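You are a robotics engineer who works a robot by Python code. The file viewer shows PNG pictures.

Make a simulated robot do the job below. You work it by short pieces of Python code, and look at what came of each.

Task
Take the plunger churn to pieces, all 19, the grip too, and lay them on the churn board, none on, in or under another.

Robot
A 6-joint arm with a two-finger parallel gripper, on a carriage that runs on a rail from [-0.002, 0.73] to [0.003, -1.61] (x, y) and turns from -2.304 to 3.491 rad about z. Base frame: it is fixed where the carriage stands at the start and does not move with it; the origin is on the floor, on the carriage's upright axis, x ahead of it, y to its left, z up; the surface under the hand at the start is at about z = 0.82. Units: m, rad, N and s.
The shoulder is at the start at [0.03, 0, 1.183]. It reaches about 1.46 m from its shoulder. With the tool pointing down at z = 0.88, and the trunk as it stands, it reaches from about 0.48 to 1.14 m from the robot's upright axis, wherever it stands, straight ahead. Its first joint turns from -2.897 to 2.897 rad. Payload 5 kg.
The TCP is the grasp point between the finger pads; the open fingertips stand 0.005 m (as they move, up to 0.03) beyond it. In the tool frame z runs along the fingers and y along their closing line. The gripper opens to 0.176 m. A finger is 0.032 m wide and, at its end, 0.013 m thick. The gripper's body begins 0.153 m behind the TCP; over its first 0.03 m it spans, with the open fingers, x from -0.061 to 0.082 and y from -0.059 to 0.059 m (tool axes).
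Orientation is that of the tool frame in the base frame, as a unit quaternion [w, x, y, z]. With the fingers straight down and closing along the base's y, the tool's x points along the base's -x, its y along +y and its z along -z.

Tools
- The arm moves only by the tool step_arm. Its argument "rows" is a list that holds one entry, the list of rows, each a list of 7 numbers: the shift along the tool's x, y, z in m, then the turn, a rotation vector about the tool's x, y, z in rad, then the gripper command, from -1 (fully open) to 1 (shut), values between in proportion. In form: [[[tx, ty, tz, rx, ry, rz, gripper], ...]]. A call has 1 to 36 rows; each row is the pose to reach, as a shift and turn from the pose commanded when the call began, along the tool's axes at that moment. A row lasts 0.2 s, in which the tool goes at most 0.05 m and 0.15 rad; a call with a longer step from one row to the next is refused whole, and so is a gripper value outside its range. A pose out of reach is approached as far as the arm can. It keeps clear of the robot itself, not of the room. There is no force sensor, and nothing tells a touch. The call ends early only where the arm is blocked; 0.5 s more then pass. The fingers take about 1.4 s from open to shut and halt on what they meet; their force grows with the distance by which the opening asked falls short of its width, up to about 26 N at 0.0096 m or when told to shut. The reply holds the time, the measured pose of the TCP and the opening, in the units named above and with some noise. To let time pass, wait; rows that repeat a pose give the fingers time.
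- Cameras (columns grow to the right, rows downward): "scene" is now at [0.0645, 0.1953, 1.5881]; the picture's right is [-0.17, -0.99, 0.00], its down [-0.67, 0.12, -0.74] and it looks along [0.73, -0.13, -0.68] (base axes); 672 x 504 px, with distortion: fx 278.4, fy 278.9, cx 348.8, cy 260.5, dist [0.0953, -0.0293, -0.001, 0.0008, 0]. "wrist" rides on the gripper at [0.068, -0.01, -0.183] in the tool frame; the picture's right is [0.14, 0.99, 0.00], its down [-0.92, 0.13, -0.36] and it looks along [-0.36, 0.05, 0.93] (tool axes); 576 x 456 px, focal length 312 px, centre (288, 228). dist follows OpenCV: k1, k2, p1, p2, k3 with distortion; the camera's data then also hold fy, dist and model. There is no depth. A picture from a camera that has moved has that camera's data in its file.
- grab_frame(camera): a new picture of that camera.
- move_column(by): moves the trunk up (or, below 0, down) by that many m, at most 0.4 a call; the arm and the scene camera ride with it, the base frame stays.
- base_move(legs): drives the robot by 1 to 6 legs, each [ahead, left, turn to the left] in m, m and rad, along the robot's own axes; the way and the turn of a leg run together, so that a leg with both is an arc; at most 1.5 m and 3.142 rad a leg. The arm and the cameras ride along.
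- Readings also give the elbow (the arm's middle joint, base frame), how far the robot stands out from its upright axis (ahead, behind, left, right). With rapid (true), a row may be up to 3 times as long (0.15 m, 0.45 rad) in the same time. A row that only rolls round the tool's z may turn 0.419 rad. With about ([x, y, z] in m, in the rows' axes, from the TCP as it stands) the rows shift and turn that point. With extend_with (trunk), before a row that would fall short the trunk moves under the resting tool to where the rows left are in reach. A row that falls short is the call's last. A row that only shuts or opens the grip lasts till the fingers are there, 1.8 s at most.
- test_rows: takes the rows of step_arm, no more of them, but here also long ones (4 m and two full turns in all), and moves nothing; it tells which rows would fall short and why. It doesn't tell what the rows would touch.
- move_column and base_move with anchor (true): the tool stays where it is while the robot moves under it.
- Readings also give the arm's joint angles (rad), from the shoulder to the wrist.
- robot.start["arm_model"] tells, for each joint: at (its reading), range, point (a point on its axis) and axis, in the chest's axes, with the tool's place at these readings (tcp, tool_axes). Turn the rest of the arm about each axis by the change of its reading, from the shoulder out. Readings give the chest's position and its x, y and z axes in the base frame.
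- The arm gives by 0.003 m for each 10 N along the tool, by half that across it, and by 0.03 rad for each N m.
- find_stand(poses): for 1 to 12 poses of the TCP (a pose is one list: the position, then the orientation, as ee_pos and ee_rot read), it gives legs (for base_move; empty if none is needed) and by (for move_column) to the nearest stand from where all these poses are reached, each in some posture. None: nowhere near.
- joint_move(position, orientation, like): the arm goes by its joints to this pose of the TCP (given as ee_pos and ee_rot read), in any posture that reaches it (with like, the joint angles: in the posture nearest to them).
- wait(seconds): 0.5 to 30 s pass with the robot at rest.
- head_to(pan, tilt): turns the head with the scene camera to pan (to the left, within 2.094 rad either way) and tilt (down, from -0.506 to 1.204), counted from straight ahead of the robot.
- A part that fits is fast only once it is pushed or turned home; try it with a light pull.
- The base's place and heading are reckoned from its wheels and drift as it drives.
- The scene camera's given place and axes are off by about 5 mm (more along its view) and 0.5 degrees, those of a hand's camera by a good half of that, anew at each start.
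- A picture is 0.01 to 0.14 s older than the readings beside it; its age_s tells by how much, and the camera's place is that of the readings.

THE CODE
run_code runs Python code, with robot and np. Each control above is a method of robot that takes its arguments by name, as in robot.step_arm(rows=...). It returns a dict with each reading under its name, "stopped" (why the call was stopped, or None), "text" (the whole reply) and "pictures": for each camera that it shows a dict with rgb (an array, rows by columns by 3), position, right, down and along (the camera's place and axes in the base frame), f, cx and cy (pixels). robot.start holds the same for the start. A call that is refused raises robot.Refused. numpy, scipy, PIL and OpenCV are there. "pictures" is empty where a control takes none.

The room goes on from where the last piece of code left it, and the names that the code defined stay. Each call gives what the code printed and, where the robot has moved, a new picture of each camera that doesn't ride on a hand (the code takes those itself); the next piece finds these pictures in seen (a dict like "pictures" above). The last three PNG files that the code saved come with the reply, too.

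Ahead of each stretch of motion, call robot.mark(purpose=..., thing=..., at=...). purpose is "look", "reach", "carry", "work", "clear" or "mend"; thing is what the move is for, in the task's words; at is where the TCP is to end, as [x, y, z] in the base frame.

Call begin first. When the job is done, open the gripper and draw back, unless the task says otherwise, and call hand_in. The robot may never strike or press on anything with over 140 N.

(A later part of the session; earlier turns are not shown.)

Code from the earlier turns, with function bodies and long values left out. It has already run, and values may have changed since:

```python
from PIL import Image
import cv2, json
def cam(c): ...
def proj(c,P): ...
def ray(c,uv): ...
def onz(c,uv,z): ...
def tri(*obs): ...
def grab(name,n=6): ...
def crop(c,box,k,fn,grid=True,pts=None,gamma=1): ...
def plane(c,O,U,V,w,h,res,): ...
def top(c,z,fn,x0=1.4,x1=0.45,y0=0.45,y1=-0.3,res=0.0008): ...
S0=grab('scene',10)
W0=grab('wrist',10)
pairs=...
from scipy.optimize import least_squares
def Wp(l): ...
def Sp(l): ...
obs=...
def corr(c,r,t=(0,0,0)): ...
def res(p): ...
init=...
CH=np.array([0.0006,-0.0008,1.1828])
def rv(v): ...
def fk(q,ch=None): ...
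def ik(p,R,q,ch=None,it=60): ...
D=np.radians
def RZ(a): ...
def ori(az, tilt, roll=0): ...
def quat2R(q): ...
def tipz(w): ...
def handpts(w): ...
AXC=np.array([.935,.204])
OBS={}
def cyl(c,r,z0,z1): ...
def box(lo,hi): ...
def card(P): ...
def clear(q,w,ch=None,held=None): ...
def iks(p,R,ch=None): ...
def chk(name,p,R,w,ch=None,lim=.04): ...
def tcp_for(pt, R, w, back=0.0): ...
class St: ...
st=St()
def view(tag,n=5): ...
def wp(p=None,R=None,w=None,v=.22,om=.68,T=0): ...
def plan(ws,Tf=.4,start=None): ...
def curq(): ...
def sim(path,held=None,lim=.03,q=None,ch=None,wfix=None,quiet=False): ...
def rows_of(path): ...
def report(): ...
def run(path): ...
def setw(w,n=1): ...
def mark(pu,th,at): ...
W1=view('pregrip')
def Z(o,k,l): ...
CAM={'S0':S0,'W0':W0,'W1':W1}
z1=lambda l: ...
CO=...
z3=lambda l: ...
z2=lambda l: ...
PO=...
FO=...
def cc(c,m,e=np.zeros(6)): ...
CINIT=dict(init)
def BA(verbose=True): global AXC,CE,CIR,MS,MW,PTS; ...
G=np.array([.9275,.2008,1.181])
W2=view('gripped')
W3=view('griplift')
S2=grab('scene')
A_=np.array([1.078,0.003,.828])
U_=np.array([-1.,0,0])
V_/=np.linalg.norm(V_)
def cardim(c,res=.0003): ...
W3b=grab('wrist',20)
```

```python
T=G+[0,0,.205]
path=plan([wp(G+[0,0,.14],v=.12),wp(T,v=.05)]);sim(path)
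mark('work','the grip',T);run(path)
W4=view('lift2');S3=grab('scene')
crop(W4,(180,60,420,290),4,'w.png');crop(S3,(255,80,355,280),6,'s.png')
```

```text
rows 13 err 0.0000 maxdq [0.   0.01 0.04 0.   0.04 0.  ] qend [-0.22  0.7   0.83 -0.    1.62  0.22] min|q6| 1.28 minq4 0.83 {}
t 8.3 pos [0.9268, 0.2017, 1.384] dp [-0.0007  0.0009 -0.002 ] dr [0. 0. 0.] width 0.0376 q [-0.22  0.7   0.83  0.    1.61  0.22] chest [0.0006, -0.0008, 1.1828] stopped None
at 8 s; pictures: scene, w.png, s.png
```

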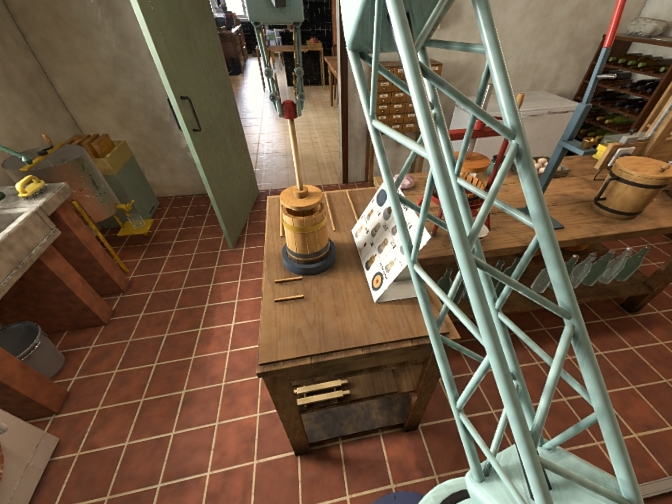

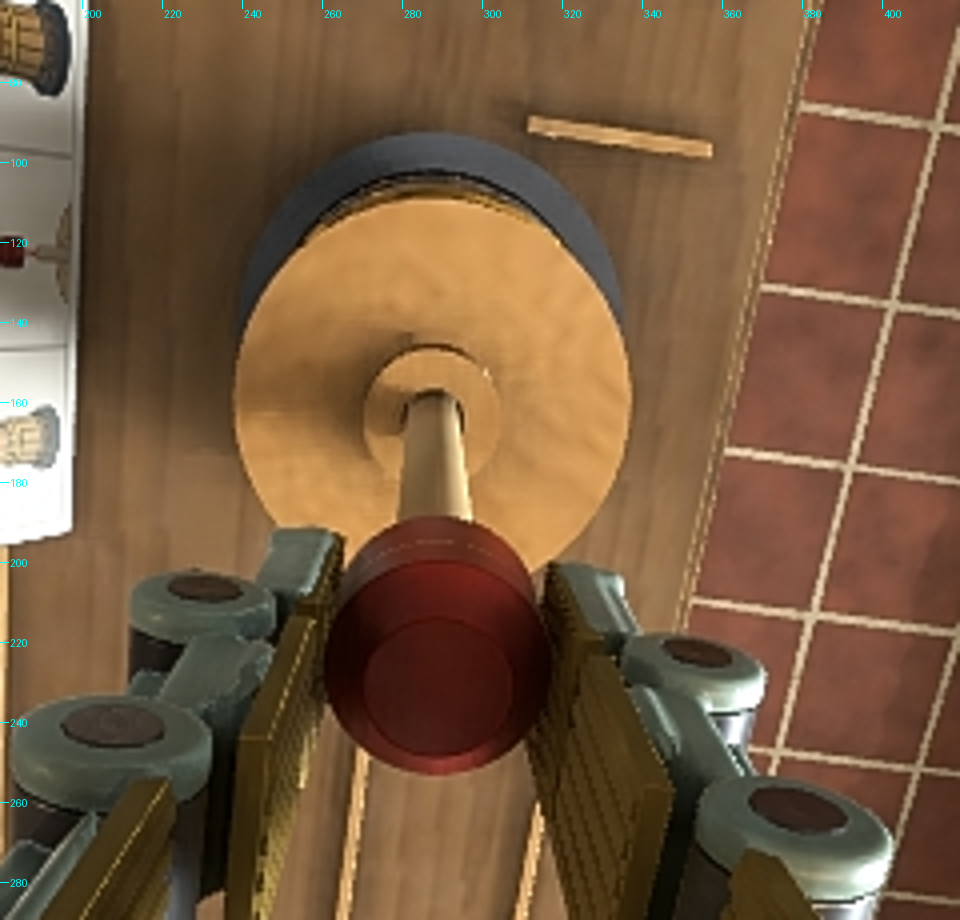

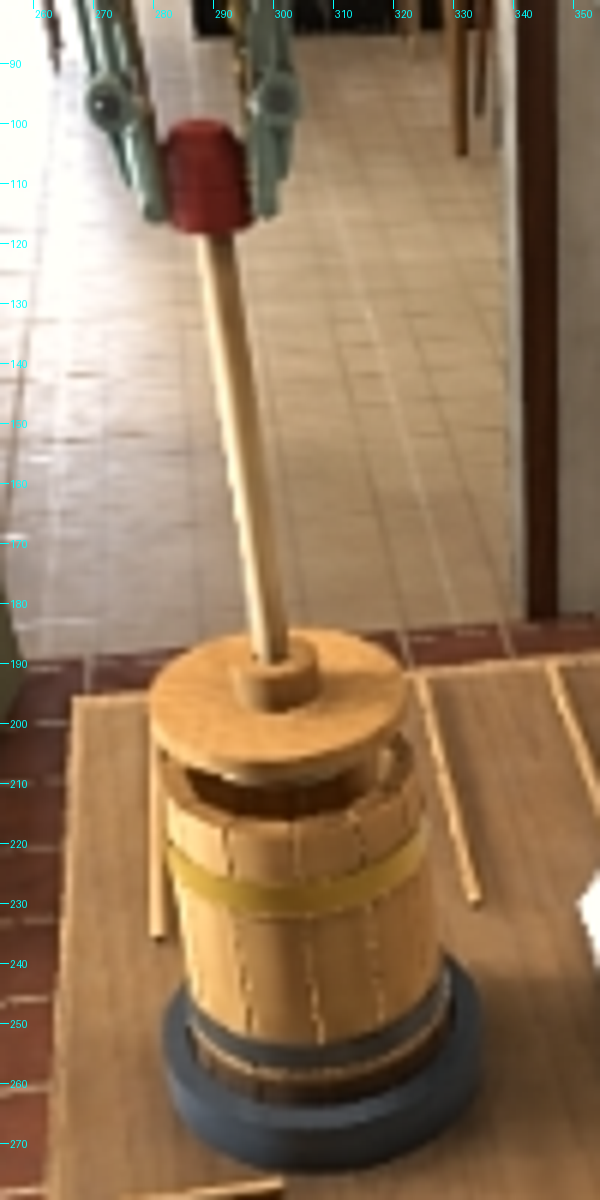

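```python
ZB=.828
OBS['table']=box([.48,-.24,0],[1.48,.395,ZB]); OBS['barrel']=cyl(AXC,.080,.8,1.07); OBS['foot']=cyl(AXC,.106,.8,.875)
for n,uv in (('sinkleg',(110,320)),('bucket',(55,378)),('pale1',(58,435)),('pale2',(35,503)),('pale3',(0,408)),('yellow',(128,275))):
    print(n,[onz(S0,uv,z).round(2).tolist() for z in(0,.45,.85)])
print('sinktop',onz(S0,(68,187),.85))
for yb in(.15,.22,.3):
    ch=CH+[0,yb,0];print('--- base',yb)
    R=ori(-90,110,180);chk('tipped',[.72,.56,.79],R,.038,ch)
    for X,az,t in((1.30,-30,50),(1.30,-40,50),(1.27,-40,45),(1.27,-45,50)):
        R=ori(az,t);chk('dashlid %s'%[X,az,t],tcp_for([X,-.125,.875],R,.05,.008),R,.06,ch)
        chk('   up',tcp_for([X,-.125,1.15],R,.05,.008),R,.06,ch)
    R=ori(0,50);chk('lid',tcp_for([1.345,.025,.875],R,.05,.008),R,.06,ch)
    R=ori(-45,60);chk('LH',tcp_for([1.2,.275,.85],R,.168,.008),R,.176,ch)
Image.fromarray(S0['rgb']).crop((0,120,280,504)).resize((840,1152),Image.BICUBIC).save('s.png')
```

```text
sinkleg [[1.47, 1.54, 0.0], [1.07, 1.16, 0.45], [0.72, 0.82, 0.85]]
bucket [[1.1, 1.66, 0.0], [0.81, 1.25, 0.45], [0.55, 0.88, 0.85]]
pale1 [[0.78, 1.49, 0.0], [0.58, 1.12, 0.45], [0.4, 0.8, 0.85]]
pale2 [[0.52, 1.45, -0.0], [0.39, 1.09, 0.45], [0.28, 0.78, 0.85]]
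pale3 [[0.97, 1.85, 0.0], [0.72, 1.38, 0.45], [0.49, 0.96, 0.85]]
yellow [[1.89, 1.59, 0.0], [1.37, 1.2, 0.45], [0.91, 0.85, 0.85]]
sinktop [1.6336 1.3588 0.85  ]
--- base 0.15
tipped UNREACHABLE
dashlid [1.3, -30, 50] [[0.13, 1.26, 0.92, 1.95, -0.32, -1.71], [0.13, 1.26, 0.92, -1.19, 0.32, 1.43]] {'card:body': 0.003, 'table:fing': 0.03}
   up [[0.13, 1.03, 0.84, -0.63, 0.52, 0.82], [0.13, 1.03, 0.84, 2.51, -0.52, -2.32]] {}
dashlid [1.3, -40, 50] [[0.09, 1.31, 0.8, 2.05, -0.51, -1.69], [0.09, 1.31, 0.8, -1.09, 0.51, 1.45]] {'card:body': 0.036, 'table:fing': 0.03, 'barrel:arm': 0.036}
   up [[0.09, 1.09, 0.71, -0.73, 0.71, 1.02], [0.09, 1.09, 0.71, 2.41, -0.71, -2.12]] {}
dashlid [1.27, -40, 45] [[0.11, 1.26, 0.88, 2.19, -0.51, -1.81], [0.11, 1.26, 0.88, -0.95, 0.51, 1.33]] {'card:body': 0.015, 'table:fing': 0.03}
   up [[0.11, 1.05, 0.76, -0.62, 0.74, 0.93], [0.11, 1.05, 0.76, 2.52, -0.74, -2.21]] {}
dashlid [1.27, -45, 50] [[0.08, 1.28, 0.89, 1.97, -0.57, -1.53], [0.08, 1.28, 0.89, -1.17, 0.57, 1.61]] {'card:body': 0.022, 'table:fing': 0.03, 'barrel:arm': 0.027}
   up [[0.08, 1.05, 0.8, -0.83, 0.74, 1.18], [0.08, 1.05, 0.8, 2.31, -0.74, -1.96]] {}
lid [[0.12, 1.28, 0.89, -2.44, -0.14, 2.37], [0.12, 1.28, 0.89, 0.7, 0.14, -0.77]] {'table:fing': 0.03}
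LH [[-0.33, 1.32, 0.98, 1.72, -0.9, -1.01], [-0.33, 1.32, 0.98, -1.42, 0.9, 2.13]] {'table:fing': 0.006, 'table:body': 0.029, 'foot:fing': 0.036}
--- base 0.22
tipped UNREACHABLE
dashlid [1.3, -30, 50] [[0.2, 1.29, 0.86, 2.1, -0.29, -1.9], [0.2, 1.29, 0.86, -1.04, 0.29, 1.24]] {'card:body': 0.003, 'table:fing': 0.03}
   up [[0.2, 1.06, 0.78, -0.52, 0.51, 0.68], [0.2, 1.06, 0.78, 2.62, -0.51, -2.47]] {}
dashlid [1.3, -40, 50] [[0.16, 1.33, 0.75, 2.12, -0.48, -1.81], [0.16, 1.33, 0.75, -1.02, 0.48, 1.33]] {'card:body': 0.036, 'table:fing': 0.03, 'barrel:arm': 0.03}
   up [[0.16, 1.12, 0.65, -0.66, 0.69, 0.91], [0.16, 1.12, 0.65, 2.48, -0.69, -2.23]] {}
dashlid [1.27, -40, 45] [[0.17, 1.28, 0.83, -0.87, 0.48, 1.2], [0.17, 1.28, 0.83, 2.27, -0.48, -1.94]] {'card:body': 0.015, 'table:fing': 0.03}
   up [[0.17, 1.08, 0.7, -0.56, 0.74, 0.82], [0.17, 1.08, 0.7, 2.58, -0.74, -2.32]] {}
dashlid [1.27, -45, 50] [[0.14, 1.29, 0.84, 2.01, -0.53, -1.62], [0.14, 1.29, 0.84, -1.14, 0.53, 1.52]] {'card:body': 0.022, 'table:fing': 0.03, 'barrel:arm': 0.022}
   up [[0.14, 1.07, 0.76, -0.78, 0.71, 1.09], [0.14, 1.07, 0.76, 2.36, -0.71, -2.05]] {}
lid [[0.18, 1.3, 0.83, -2.37, -0.2, 2.27], [0.18, 1.3, 0.83, 0.77, 0.2, -0.87]] {'table:fing': 0.03}
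LH [[-0.26, 1.29, 1.07, 1.63, -0.85, -0.95], [-0.26, 1.29, 1.07, -1.51, 0.85, 2.2]] {'table:fing': 0.006, 'table:body': 0.029, 'foot:fing': 0.036}
--- base 0.3
tipped UNREACHABLE
dashlid [1.3, -30, 50] [[0.27, 1.33, 0.76, -0.77, 0.28, 0.92], [0.27, 1.33, 0.76, 2.37, -0.28, -2.23]] {'card:body': 0.003, 'table:fing': 0.03}
   up [[0.27, 1.12, 0.65, -0.38, 0.55, 0.49], [0.27, 1.12, 0.65, 2.77, -0.55, -2.65]] {}
dashlid [1.3, -40, 50] [[0.23, 1.38, 0.64, 2.26, -0.46, -2.01], [0.23, 1.38, 0.64, -0.88, 0.46, 1.14]] {'card:body': 0.036, 'table:fing': 0.03, 'barrel:arm': 0.02}
   up [[0.23, 1.18, 0.51, -0.55, 0.71, 0.75], [0.23, 1.18, 0.51, 2.59, -0.71, -2.39]] {}
dashlid [1.27, -40, 45] [[0.25, 1.32, 0.72, -0.74, 0.48, 1.01], [0.25, 1.32, 0.72, 2.4, -0.48, -2.13]] {'card:body': 0.015, 'table:fing': 0.03}
   up [[0.25, 1.13, 0.57, -0.46, 0.76, 0.68], [0.25, 1.13, 0.57, 2.68, -0.76, -2.46]] {}
dashlid [1.27, -45, 50] [[0.22, 1.33, 0.76, 2.1, -0.5, -1.77], [0.22, 1.33, 0.76, -1.04, 0.5, 1.37]] {'card:body': 0.022, 'table:fing': 0.03, 'barrel:arm': 0.014}
   up [[0.22, 1.11, 0.66, -0.69, 0.7, 0.95], [0.22, 1.11, 0.66, 2.45, -0.7, -2.19]] {}
lid [[0.26, 1.34, 0.73, -2.4, -0.29, 2.25], [0.26, 1.34, 0.73, 0.74, 0.29, -0.89]] {'table:fing': 0.03, 'barrel:arm': 0.034}
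LH [[-0.18, 1.26, 1.14, 1.53, -0.8, -0.88], [-0.18, 1.26, 1.14, -1.61, 0.8, 2.26]] {'table:fing': 0.006, 'table:body': 0.029, 'foot:fing': 0.036}
at 8 s; pictures: s.png
```

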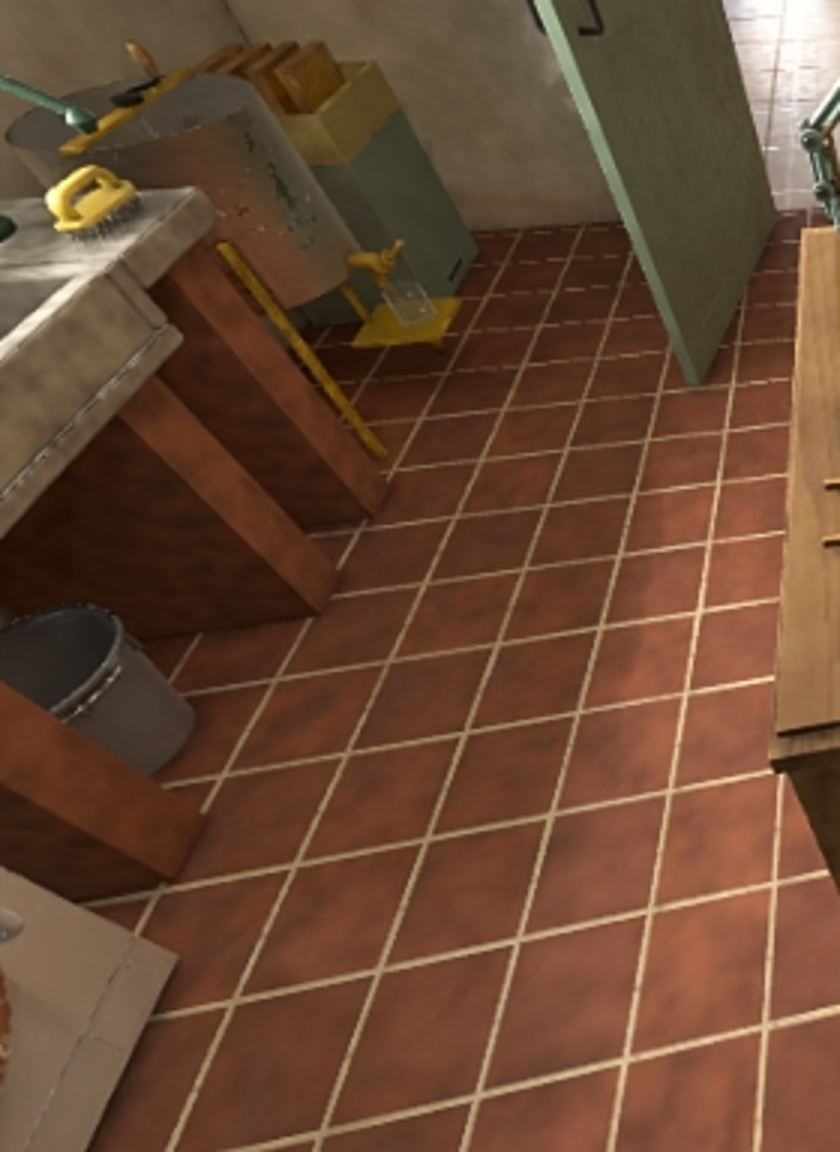

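```python
S3=grab('scene',20)
crop(S3,(275,180,330,228),20,'s.png',gamma=.8)
crop(W4,(280,20,400,110),9,'w.png')
crop(S3,(268,268,312,308),22,'s2.png')
```

```text
at 8 s; pictures: s.png, w.png, s2.png
```

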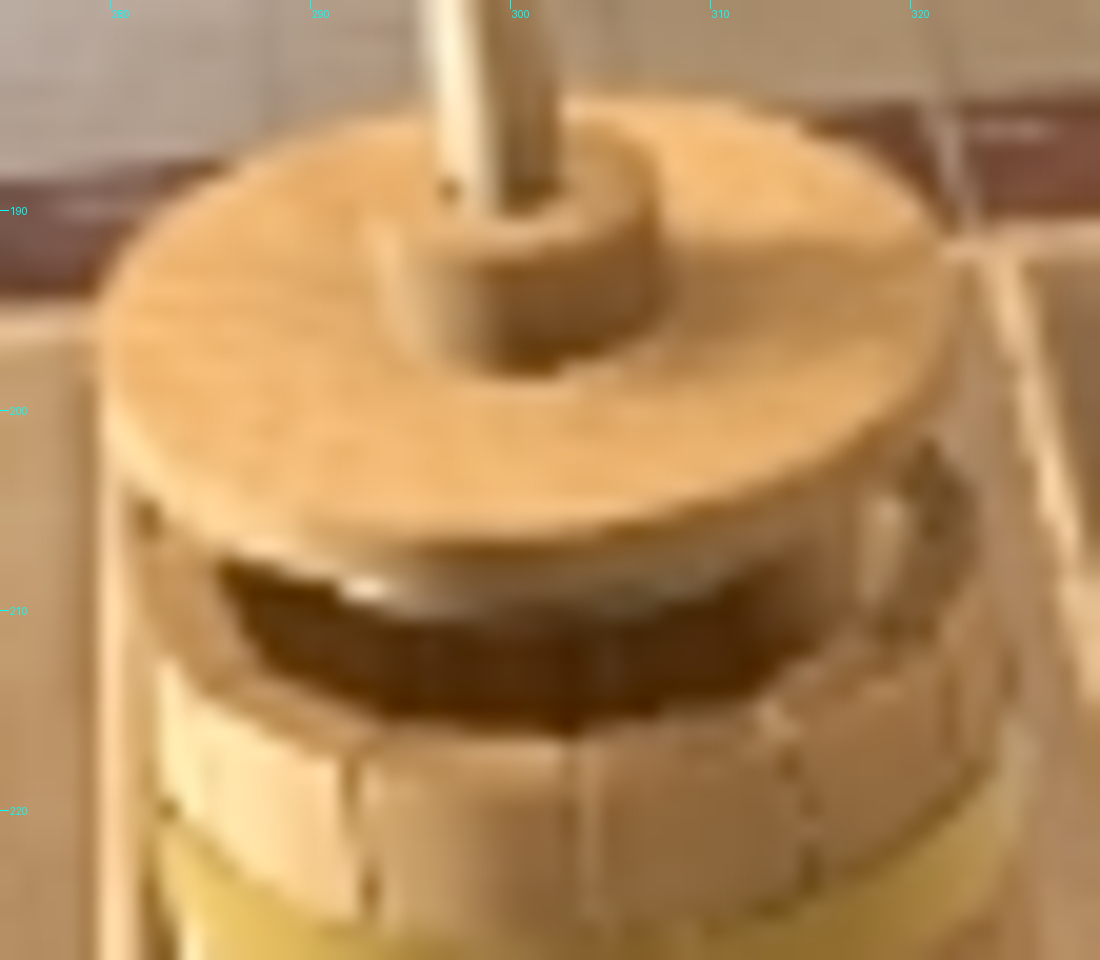

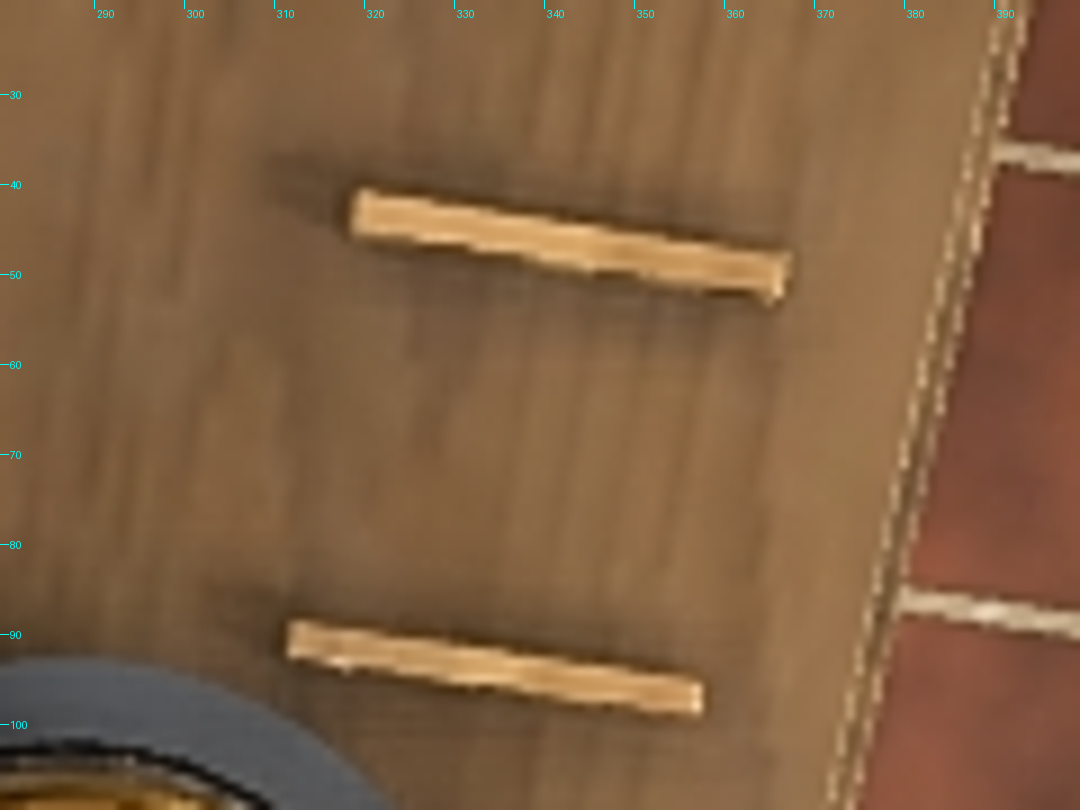

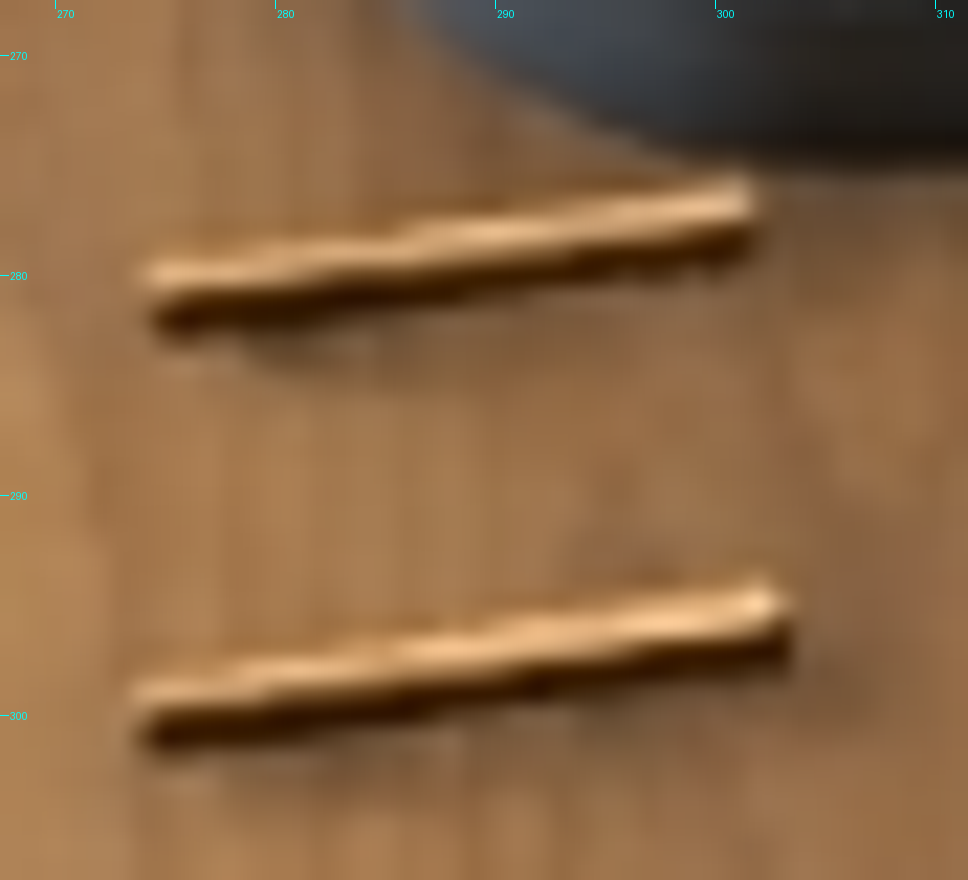

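```python
def refine_circle(c,r,z,angs,cen=None,rng=2.5,sign=0,minsc=6):
    cen=AXC if cen is None else cen
    g=c['rgb'].astype(np.float32);out=[]
    for a in angs:
        aa=D(a)+np.linspace(-.04,.04,7);P=np.c_[cen[0]+r*np.cos(aa),cen[1]+r*np.sin(aa),np.full(7,z)];uv=proj(c,P)
        t=uv[-1]-uv[0];t/=np.linalg.norm(t);n=np.array([t[1],-t[0]]);s=np.arange(-rng-1,rng+1.01,.1)
        M=(uv[:,None,:]+s[None,:,None]*n).astype(np.float32)
        pr=cv2.remap(g,M[...,0],M[...,1],cv2.INTER_CUBIC).mean(0);d=np.linalg.norm(pr[10:]-pr[:-10],axis=1);i=d.argmax()
        if 3<i<len(d)-4 and d[i]>minsc: out.append(tuple(uv[3]+s[i+5]*n))
    return out
CAM['W4']=W4;CAM['W3']=W3
z4=lambda l:Z((280,20),9,l)
for k,uv in zip(('b1L','b1R','b2L','b2R'),z4([(789,275),(351,211),(704,699),(288,638)])):PO.append((k,'W4',uv))
PO.append(('cardcorner','W4',Z((180,60),4,[(73,529)])[0]))
c=cc(W4,MW);CO.append(('footo','W4',refine_circle(c,*CIR['footo'],range(110,251,15))))
c=cc(W3,MW);CO.append(('footo','W3',refine_circle(c,*CIR['footo'],range(110,251,15))));CO.append(('lid','W3',refine_circle(c,*CIR['lid'],range(70,291,15))))
for k,uv in zip(('b2L','b2R'),Z((180,70),4,[(795,97),(559,62)])):PO.append((k,'W3',uv))
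BA()
S3c=cc(S3,MS);W4c=CE['W4']
def fitcircle(obs,x0,fix={}):
    names=['x','y','z','r'];fr=[i for i,n in enumerate(names) if n not in fix]
    def full(x):
        v=np.array([fix.get(n,0.) for n in names],float);v[fr]=x;return v
    def res(x):
        v=full(x);return np.concatenate([(np.linalg.norm(onz(c,pts,v[2]).reshape(-1,3)[:,:2]-v[:2],axis=1)-v[3])*w for c,pts,w in obs])*1000
    f=least_squares(res,np.array(x0,float)[fr],loss='soft_l1',x_scale=.001);return full(f.x),np.abs(f.fun).mean().round(2)
pts=Z((180,60),4,[(234,395),(255,305),(330,225),(435,197),(545,232),(610,305),(632,400),(612,495),(560,560),(255,490)])
print('lid now',fitcircle([(W4c,pts,1)],[.927,.2,1.11,.072],{'r':CIR['lid'][0]}))
pts=Z((275,180),20,[(345,592),(430,615),(520,622),(620,613),(720,590)])
for r in(.045,.05,.053):print('head',fitcircle([(S3c,pts,1)],[.927,.2,1.08,r],{'r':r,'x':.927,'y':.2}))
pts=Z((275,180),20,[(200,545),(300,575),(430,575),(560,570),(700,540),(820,485)])
print('lid lower edge',fitcircle([(S3c,pts,1)],[.927,.2,1.08,r],{'r':.072,'x':.927,'y':.2}))
```

```text
rms 0.61 MS [-0.0016 -0.0057 -0.0081  0.0017 -0.0009 -0.0006] MW [-0.0053 -0.0029 -0.0012 -0.0009 -0.0038 -0.0054] axis [0.9262 0.2003] tips {'W0': np.float64(0.0051), 'W1': np.float64(0.0284)} halfw 0.01565793766348335
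colb [0.0241 1.0788]
colt [0.0237 1.0989]
footi [0.087  0.8796]
footo [0.1046 0.8752]
gripb [0.0189 1.1454]
grips [0.0189 1.175 ]
gript [0.0119 1.1828]
hlb [0.084  0.9041]
hlt [0.0815 0.9209]
hub [0.0775 1.0161]
hut [0.0754 1.0329]
lid [0.0718 1.0777]
FL [1.4723 0.3863 0.8239]
b1L [0.7196 0.3371 0.8422]
b1R [0.7205 0.2371 0.8431]
b2L [0.8096 0.3368 0.844 ]
b2R [0.8101 0.2372 0.8431]
cardcorner [1.0675 0.0014 0.8384]
l3far [1.4421 0.0772 0.8301]
long1 [1.0789 0.3102 0.8469]
long3 [1.0773 0.0798 0.8495]
lid now (array([0.9246, 0.2009, 1.1204, 0.0718]), np.float64(0.4))
head (array([0.927 , 0.2   , 1.0795, 0.045 ]), np.float64(1.03))
head (array([0.927, 0.2  , 1.083, 0.05 ]), np.float64(0.54))
head (array([0.927 , 0.2   , 1.0851, 0.053 ]), np.float64(0.45))
lid lower edge (array([0.927 , 0.2   , 1.1059, 0.072 ]), np.float64(3.12))
at 8 s; pictures: none, as the robot has not moved
```

```python
ZB=.832
OBS['table']=box([.48,-.24,0],[1.48,.39,ZB]); OBS['barrel']=cyl(AXC,.080,.8,1.07)
def ring(r,z,n=16): a=np.linspace(0,2*np.pi,n,endpoint=False);return np.c_[r*np.cos(a),r*np.sin(a),np.full(n,z)]
trio=np.r_[ring(.072,.265),ring(.072,.275),ring(.053,.301)]
T=np.array([.72,.13,1.152])
path=plan([wp(st.p+[0,0,.022],v=.12),wp([.765,.15,1.40],ori(45,0)),wp([.725,.132,1.30],ori(70,0)),wp(T,ori(90,0),v=.17)],Tf=.5)
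sim(path,held=trio)
mark('carry','the dasher with lid and grip',T);run(path)
W5=view('above tip spot');S4=grab('scene')
crop(W5,(0,0,576,456),2,'w.png');crop(S4,(255,150,400,330),6,'s.png')
```

```text
rows 17 err 0.0000 maxdq [0.   0.06 0.11 0.   0.07 0.14] qend [-0.19  0.43  1.84 -0.    0.87 -1.38] min|q6| 0.87 minq4 0.81 {'table:held': (0.019, 16), 'barrel:held': (0.02, 0)}
t 12.1 pos [0.7204, 0.1299, 1.1506] dp [ 0.0004 -0.0001 -0.0014] dr [-0.001 -0.001 -0.003] width 0.0376 q [-0.19  0.43  1.84 -0.    0.87 -1.38] chest [0.0006, -0.0009, 1.1828] stopped None
at 12 s; pictures: scene, w.png, s.png
```

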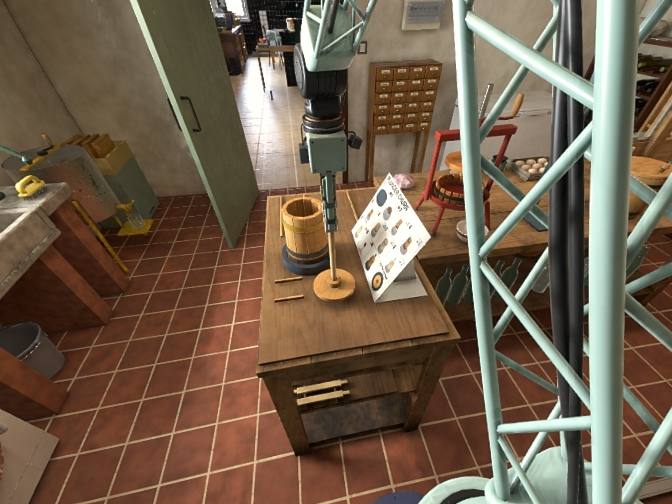

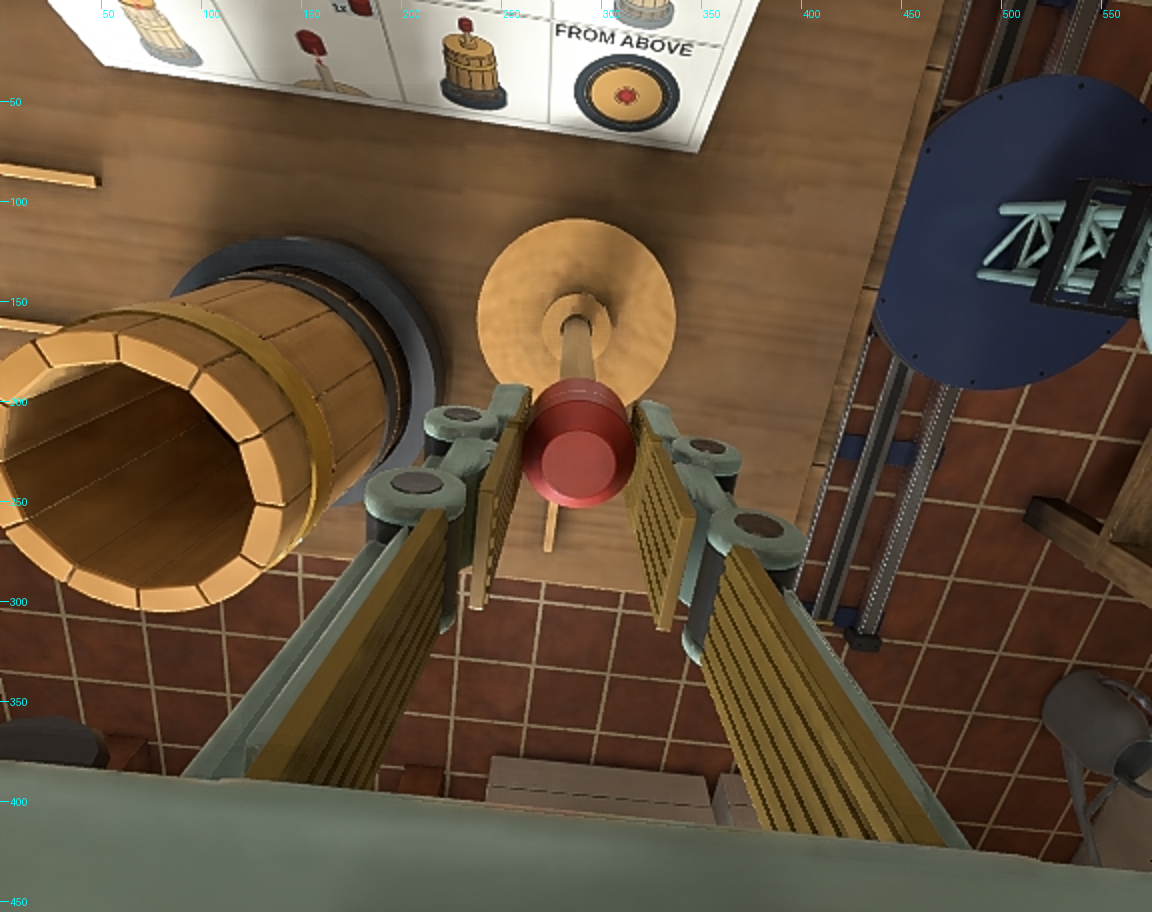

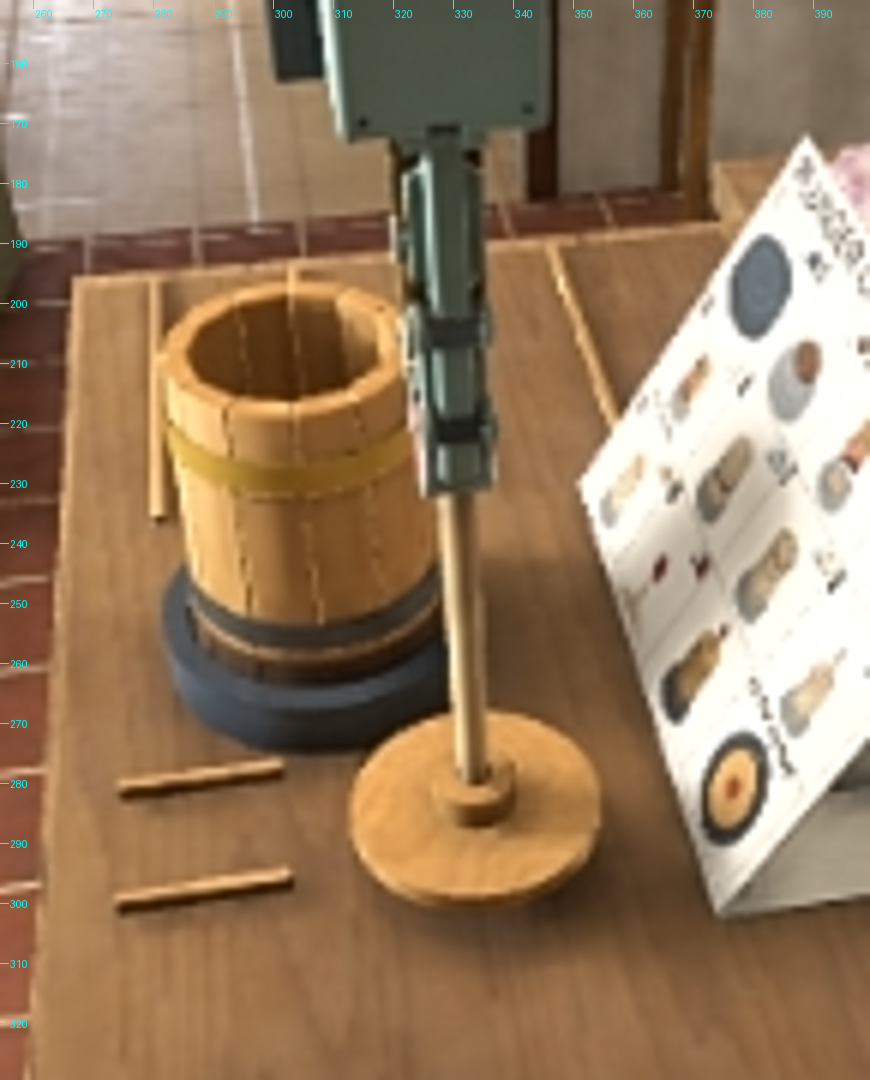

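```python
crop(W5,(0,100,240,320),5,'w.png',gamma=.8)
crop(W5,(0,10,120,110),8,'w2.png')
crop(W5,(230,50,480,310),4.5,'w3.png')
```

```text
at 12 s; pictures: w.png, w2.png, w3.png
```

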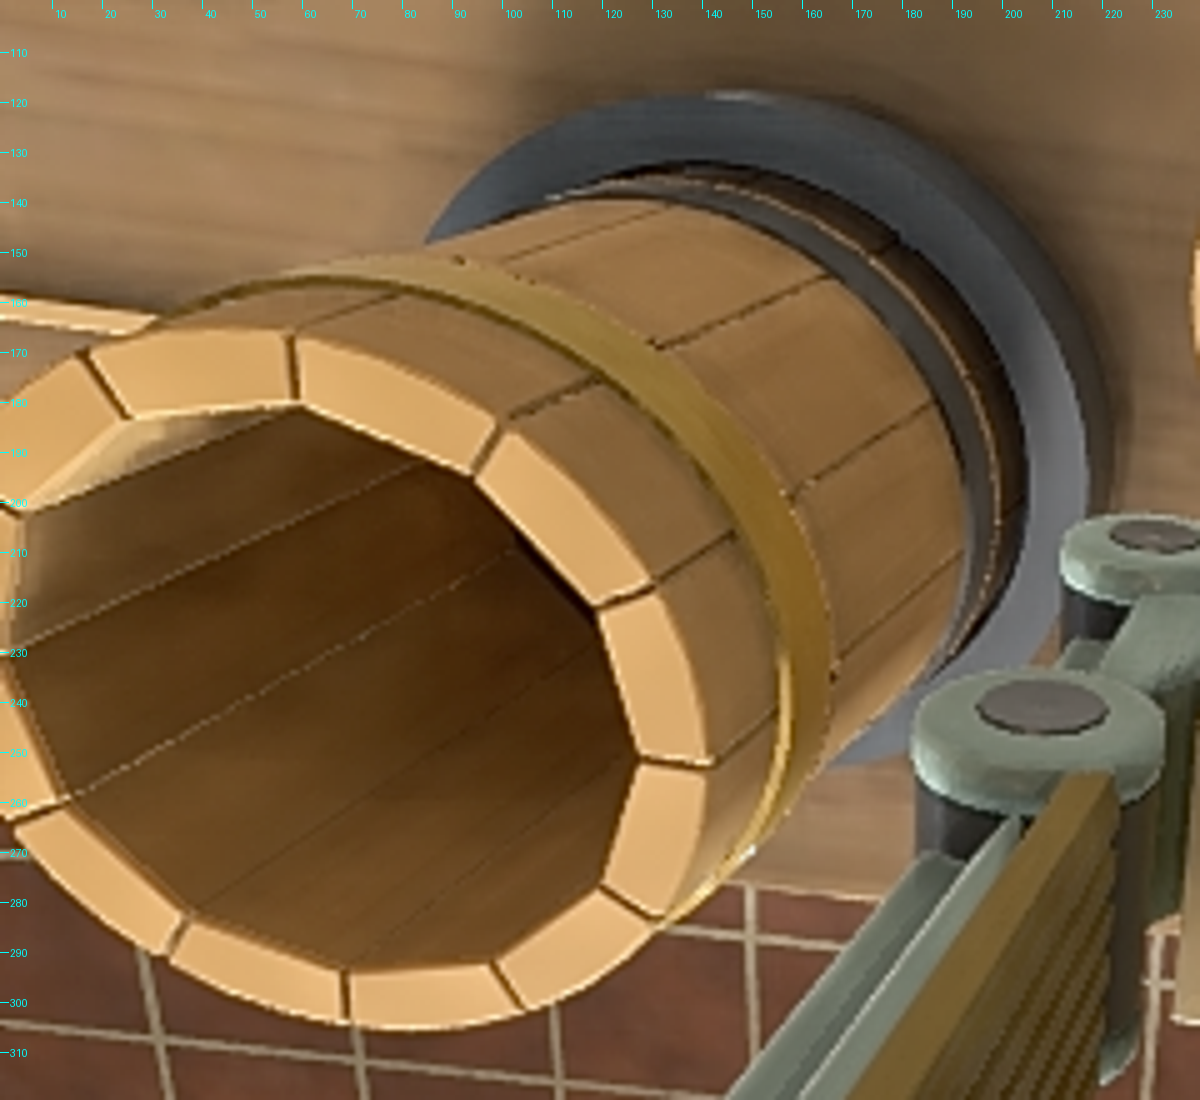

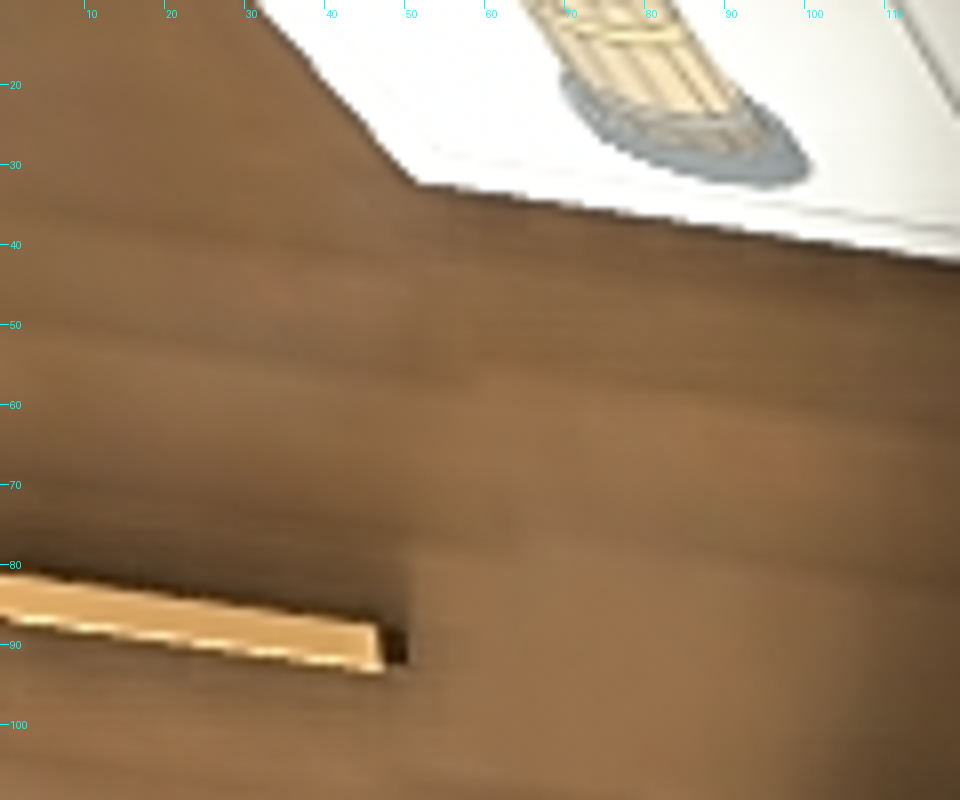

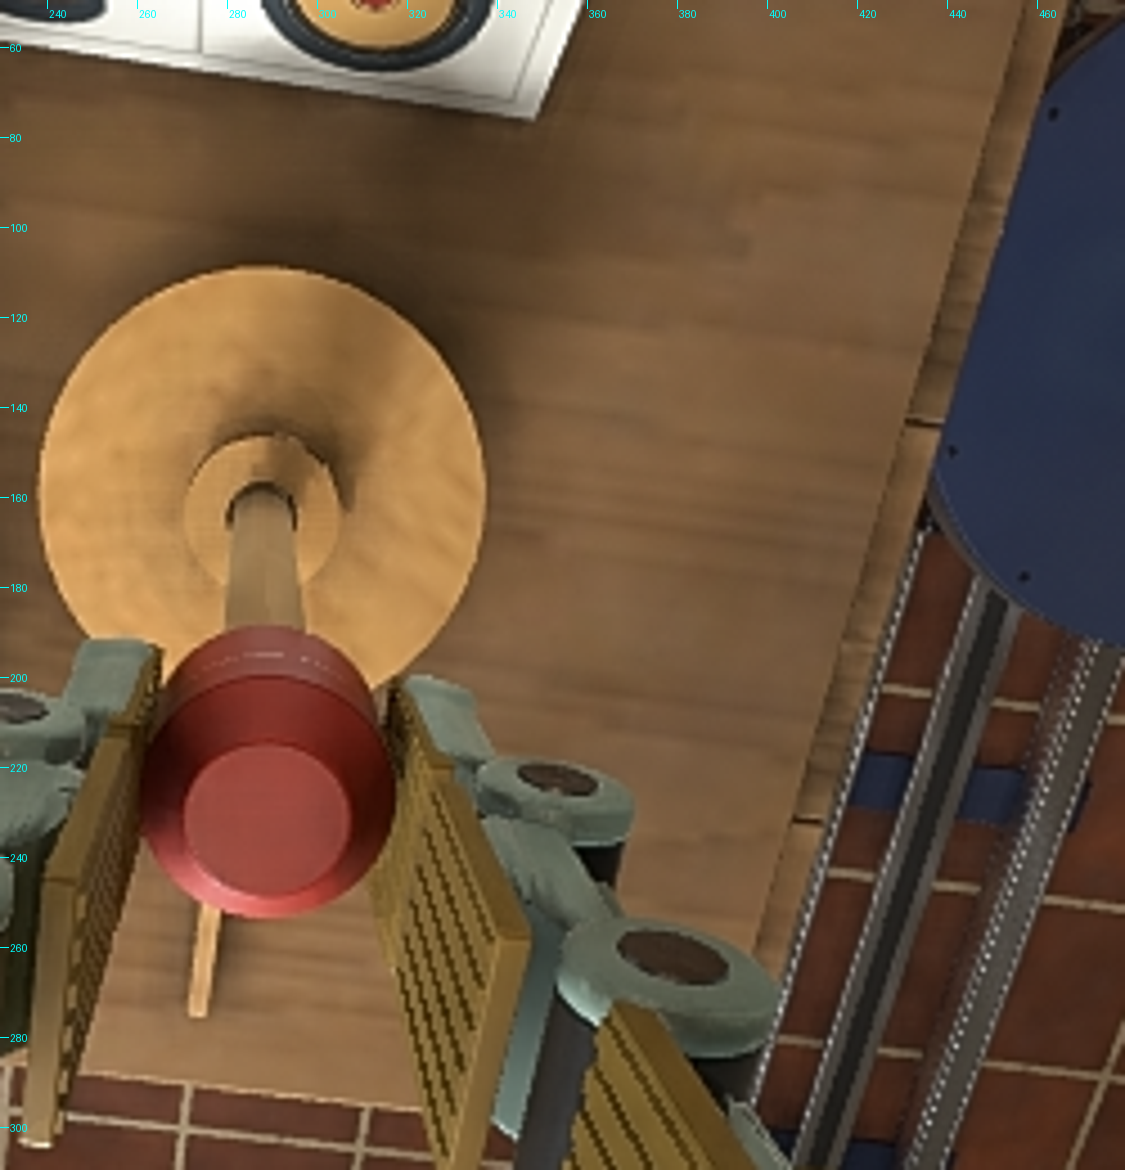

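```python
CAM['W5']=W5;CAM['S4']=S4
z5=lambda l:Z((0,100),5,l)
rimo=[(83,350),(190,328),(291,334),(400,365),(505,421),(590,498),(654,588),(695,680),(709,765),(695,850),(654,919),(590,975),(524,1010),(435,1029),(347,1022),(255,998),(168,958),(80,895),(12,822)]
rimi=[(128,417),(298,405),(475,478),(597,609),(638,758),(602,886),(494,963),(345,971),(187,916),(68,800),(22,514)]
CO+=[('rimo','W5',z5(rimo)),('rimi','W5',z5(rimi)),
('hut','W5',z5([(165,318),(250,285),(340,280),(450,299),(560,352),(660,432),(740,530),(785,650),(788,750),(760,840)])),
('hub','W5',z5([(400,254),(500,272),(600,314),(700,390),(780,490),(822,600),(830,690),(805,780)])),
('hlt','W5',z5([(600,197),(700,210),(800,253),(880,327),(940,420),(966,520),(958,610)])),
('hlb','W5',z5([(620,179),(720,190),(820,230),(900,295),(965,390),(995,490),(985,590)])),
('footo','W5',z5([(430,240),(500,160),(600,108),(720,90),(850,118),(970,210),(1050,335),(1088,480),(1055,650),(870,760)])),
('footi','W5',z5([(600,172),(700,160),(800,183),(900,245),(980,335),(1025,450),(1022,560),(980,635)])),
('footb','W5',z5([(990,205),(1060,290),(1100,370),(1115,440),(1110,505)])),
('footb','S0',Sp([(185,915),(260,972),(380,994),(500,972),(590,915),(632,840)])),
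('rimo','S4',Z((255,150),6,[(155,362),(175,318),(235,289),(300,280),(365,292),(175,397),(228,414),(295,418),(355,405)]))]
CINIT.update(rimo=(.072,1.068),rimi=(.058,1.068),footb=(.105,.833))
PO+=[('cardcorner','W5',Z((0,10),8,[(416,183)])[0]),('long3','W5',Z((0,10),8,[(380,649)])[0]),('b1L','W5',Z((230,50),4.5,[(198,1017)])[0]),
('cardN','W5',Z((230,50),4.5,[(535,121)])[0]),('cardN','S0',(374,302.2))]
BA()
c=CE['W5'];
for l in(rimi,rimo[::2]):
    P=onz(c,z5(l),CIR['rimo'][1])[:,:2]-AXC;print(np.degrees(np.arctan2(P[:,1],P[:,0])).round(1),np.linalg.norm(P,axis=1))
p_,v_=ray(c,Z((0,10),8,[(408,648)]));t=(PTS['long3'][0]-p_[0])/v_[0,0];print('batten foot',p_+v_[0]*t)
pts=Z((230,50),4.5,[(39,490),(65,380),(140,298),(260,265),(380,300),(460,385),(487,500),(455,615),(390,680),(90,635)])
print('lid now',fitcircle([(c,pts,1)],[.72,.13,.88,.072],{'r':CIR['lid'][0]}),st.p)
print('edge',onz(c,Z((230,50),4.5,[(1015,10),(905,422),(793,820),(100,1072),(400,1108)]),.832))
```

```text
rms 0.76 MS [ 0.0009 -0.0062 -0.0083  0.0014 -0.0025 -0.0009] MW [-0.0055 -0.0021 -0.0011 -0.001  -0.0036 -0.0056] axis [0.9266 0.2003] tips {'W0': np.float64(0.0052), 'W1': np.float64(0.0281)} halfw 0.01566411100350092
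colb [0.0242 1.0778]
colt [0.0238 1.0979]
footb [0.1047 0.8345]
footi [0.0876 0.8782]
footo [0.1052 0.8708]
gripb [0.019  1.1446]
grips [0.019  1.1744]
gript [0.012  1.1822]
hlb [0.0848 0.9036]
hlt [0.0819 0.9212]
hub [0.0781 1.0152]
hut [0.0763 1.0342]
lid [0.0721 1.0766]
rimi [0.0595 1.0637]
rimo [0.0721 1.0636]
FL [1.4781 0.3877 0.8186]
b1L [0.7192 0.3372 0.8411]
b1R [0.7201 0.237  0.842 ]
b2L [0.8094 0.337  0.8427]
b2R [0.8099 0.2371 0.8417]
cardN [ 0.6493 -0.0005  0.8341]
cardcorner [1.0681 0.0005 0.8371]
l3far [1.4489 0.0757 0.8238]
long1 [1.08   0.3105 0.8445]
long3 [1.0822 0.0775 0.8411]
[ -62.2  -92.3 -123.1 -152.8  177.2  147.3  117.3   87.3   57.    27.3  -32.6] [0.0599 0.0593 0.0594 0.0594 0.0589 0.0599 0.0602 0.0595 0.0602 0.0585 0.0593]
[ -62.3  -92.2 -122.3 -152.7  178.   147.3  117.1   87.    58.    27.6] [0.0725 0.072  0.0723 0.0715 0.0725 0.0717 0.072  0.0721 0.072  0.0719]
batten foot [1.0822 0.0766 0.8337]
lid now (array([0.7213, 0.1258, 0.882 , 0.0721]), np.float64(0.44)) [0.72  0.13  1.152]
edge [[ 0.5047 -0.0522  0.832 ]
 [ 0.502   0.0753  0.832 ]
 [ 0.501   0.2258  0.832 ]
 [ 0.7563  0.3735  0.832 ]
 [ 0.6299  0.3742  0.832 ]]
at 12 s; pictures: none, as the robot has not moved
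```

```python
ZB=.833;OBS['table']=box([.48,-.24,0],[1.48,.388,ZB])
def tipped(th,y0=.126,hp=.287):
    prof=[(.052,0),(.072,.023),(.072,.036)];a1=np.degrees(np.arctan2(.023,.02))
    k=0 if th<a1 else 1 if th<90 else 2
    yp=y0+.052+[0,np.hypot(.023,.02),np.hypot(.023,.02)+.013][k]
    u,h=.004-prof[k][0],hp-prof[k][1];t=D(th)
    return np.array([.72,yp+u*np.cos(t)+h*np.sin(t),ZB+h*np.cos(t)-u*np.sin(t)])
ws=[]
for th in np.linspace(0,111,19):
    R=ori(90,-min(th,50));ws.append(wp(tipped(th)-R[:,2]*.018,R,v=.05 if th==0 else .14 if th<75 else .1))
path=plan(ws,Tf=.3);sim(path);print(path[-1][0]);print(robot.test_rows(rows=[rows_of(path)])['text'])
mark('work','the dasher with lid and grip',path[-1][0]);run(path)
W6=view('tipped');S5=grab('scene',10)
crop(W6,(0,0,576,456),2,'w.png');crop(S5,(190,230,350,340),7,'s.png')
```

```text
rows 26 err 0.0000 maxdq [0.08 0.07 0.07 0.1  0.09 0.14] qend [-0.83  1.3   1.   -0.55  1.56 -0.53] min|q6| 0.85 minq4 1.00 {}
[0.72   0.494  0.8181]
every row is in reach
t 17.9 pos [0.719, 0.4947, 0.8176] dp [-0.001   0.0007 -0.0005] dr [-0.007  0.     0.   ] width 0.0376 q [-0.83  1.31  0.99 -0.55  1.57 -0.53] chest [0.0005, -0.0008, 1.1828] stopped None
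at 18 s; pictures: scene, w.png, s.png
```

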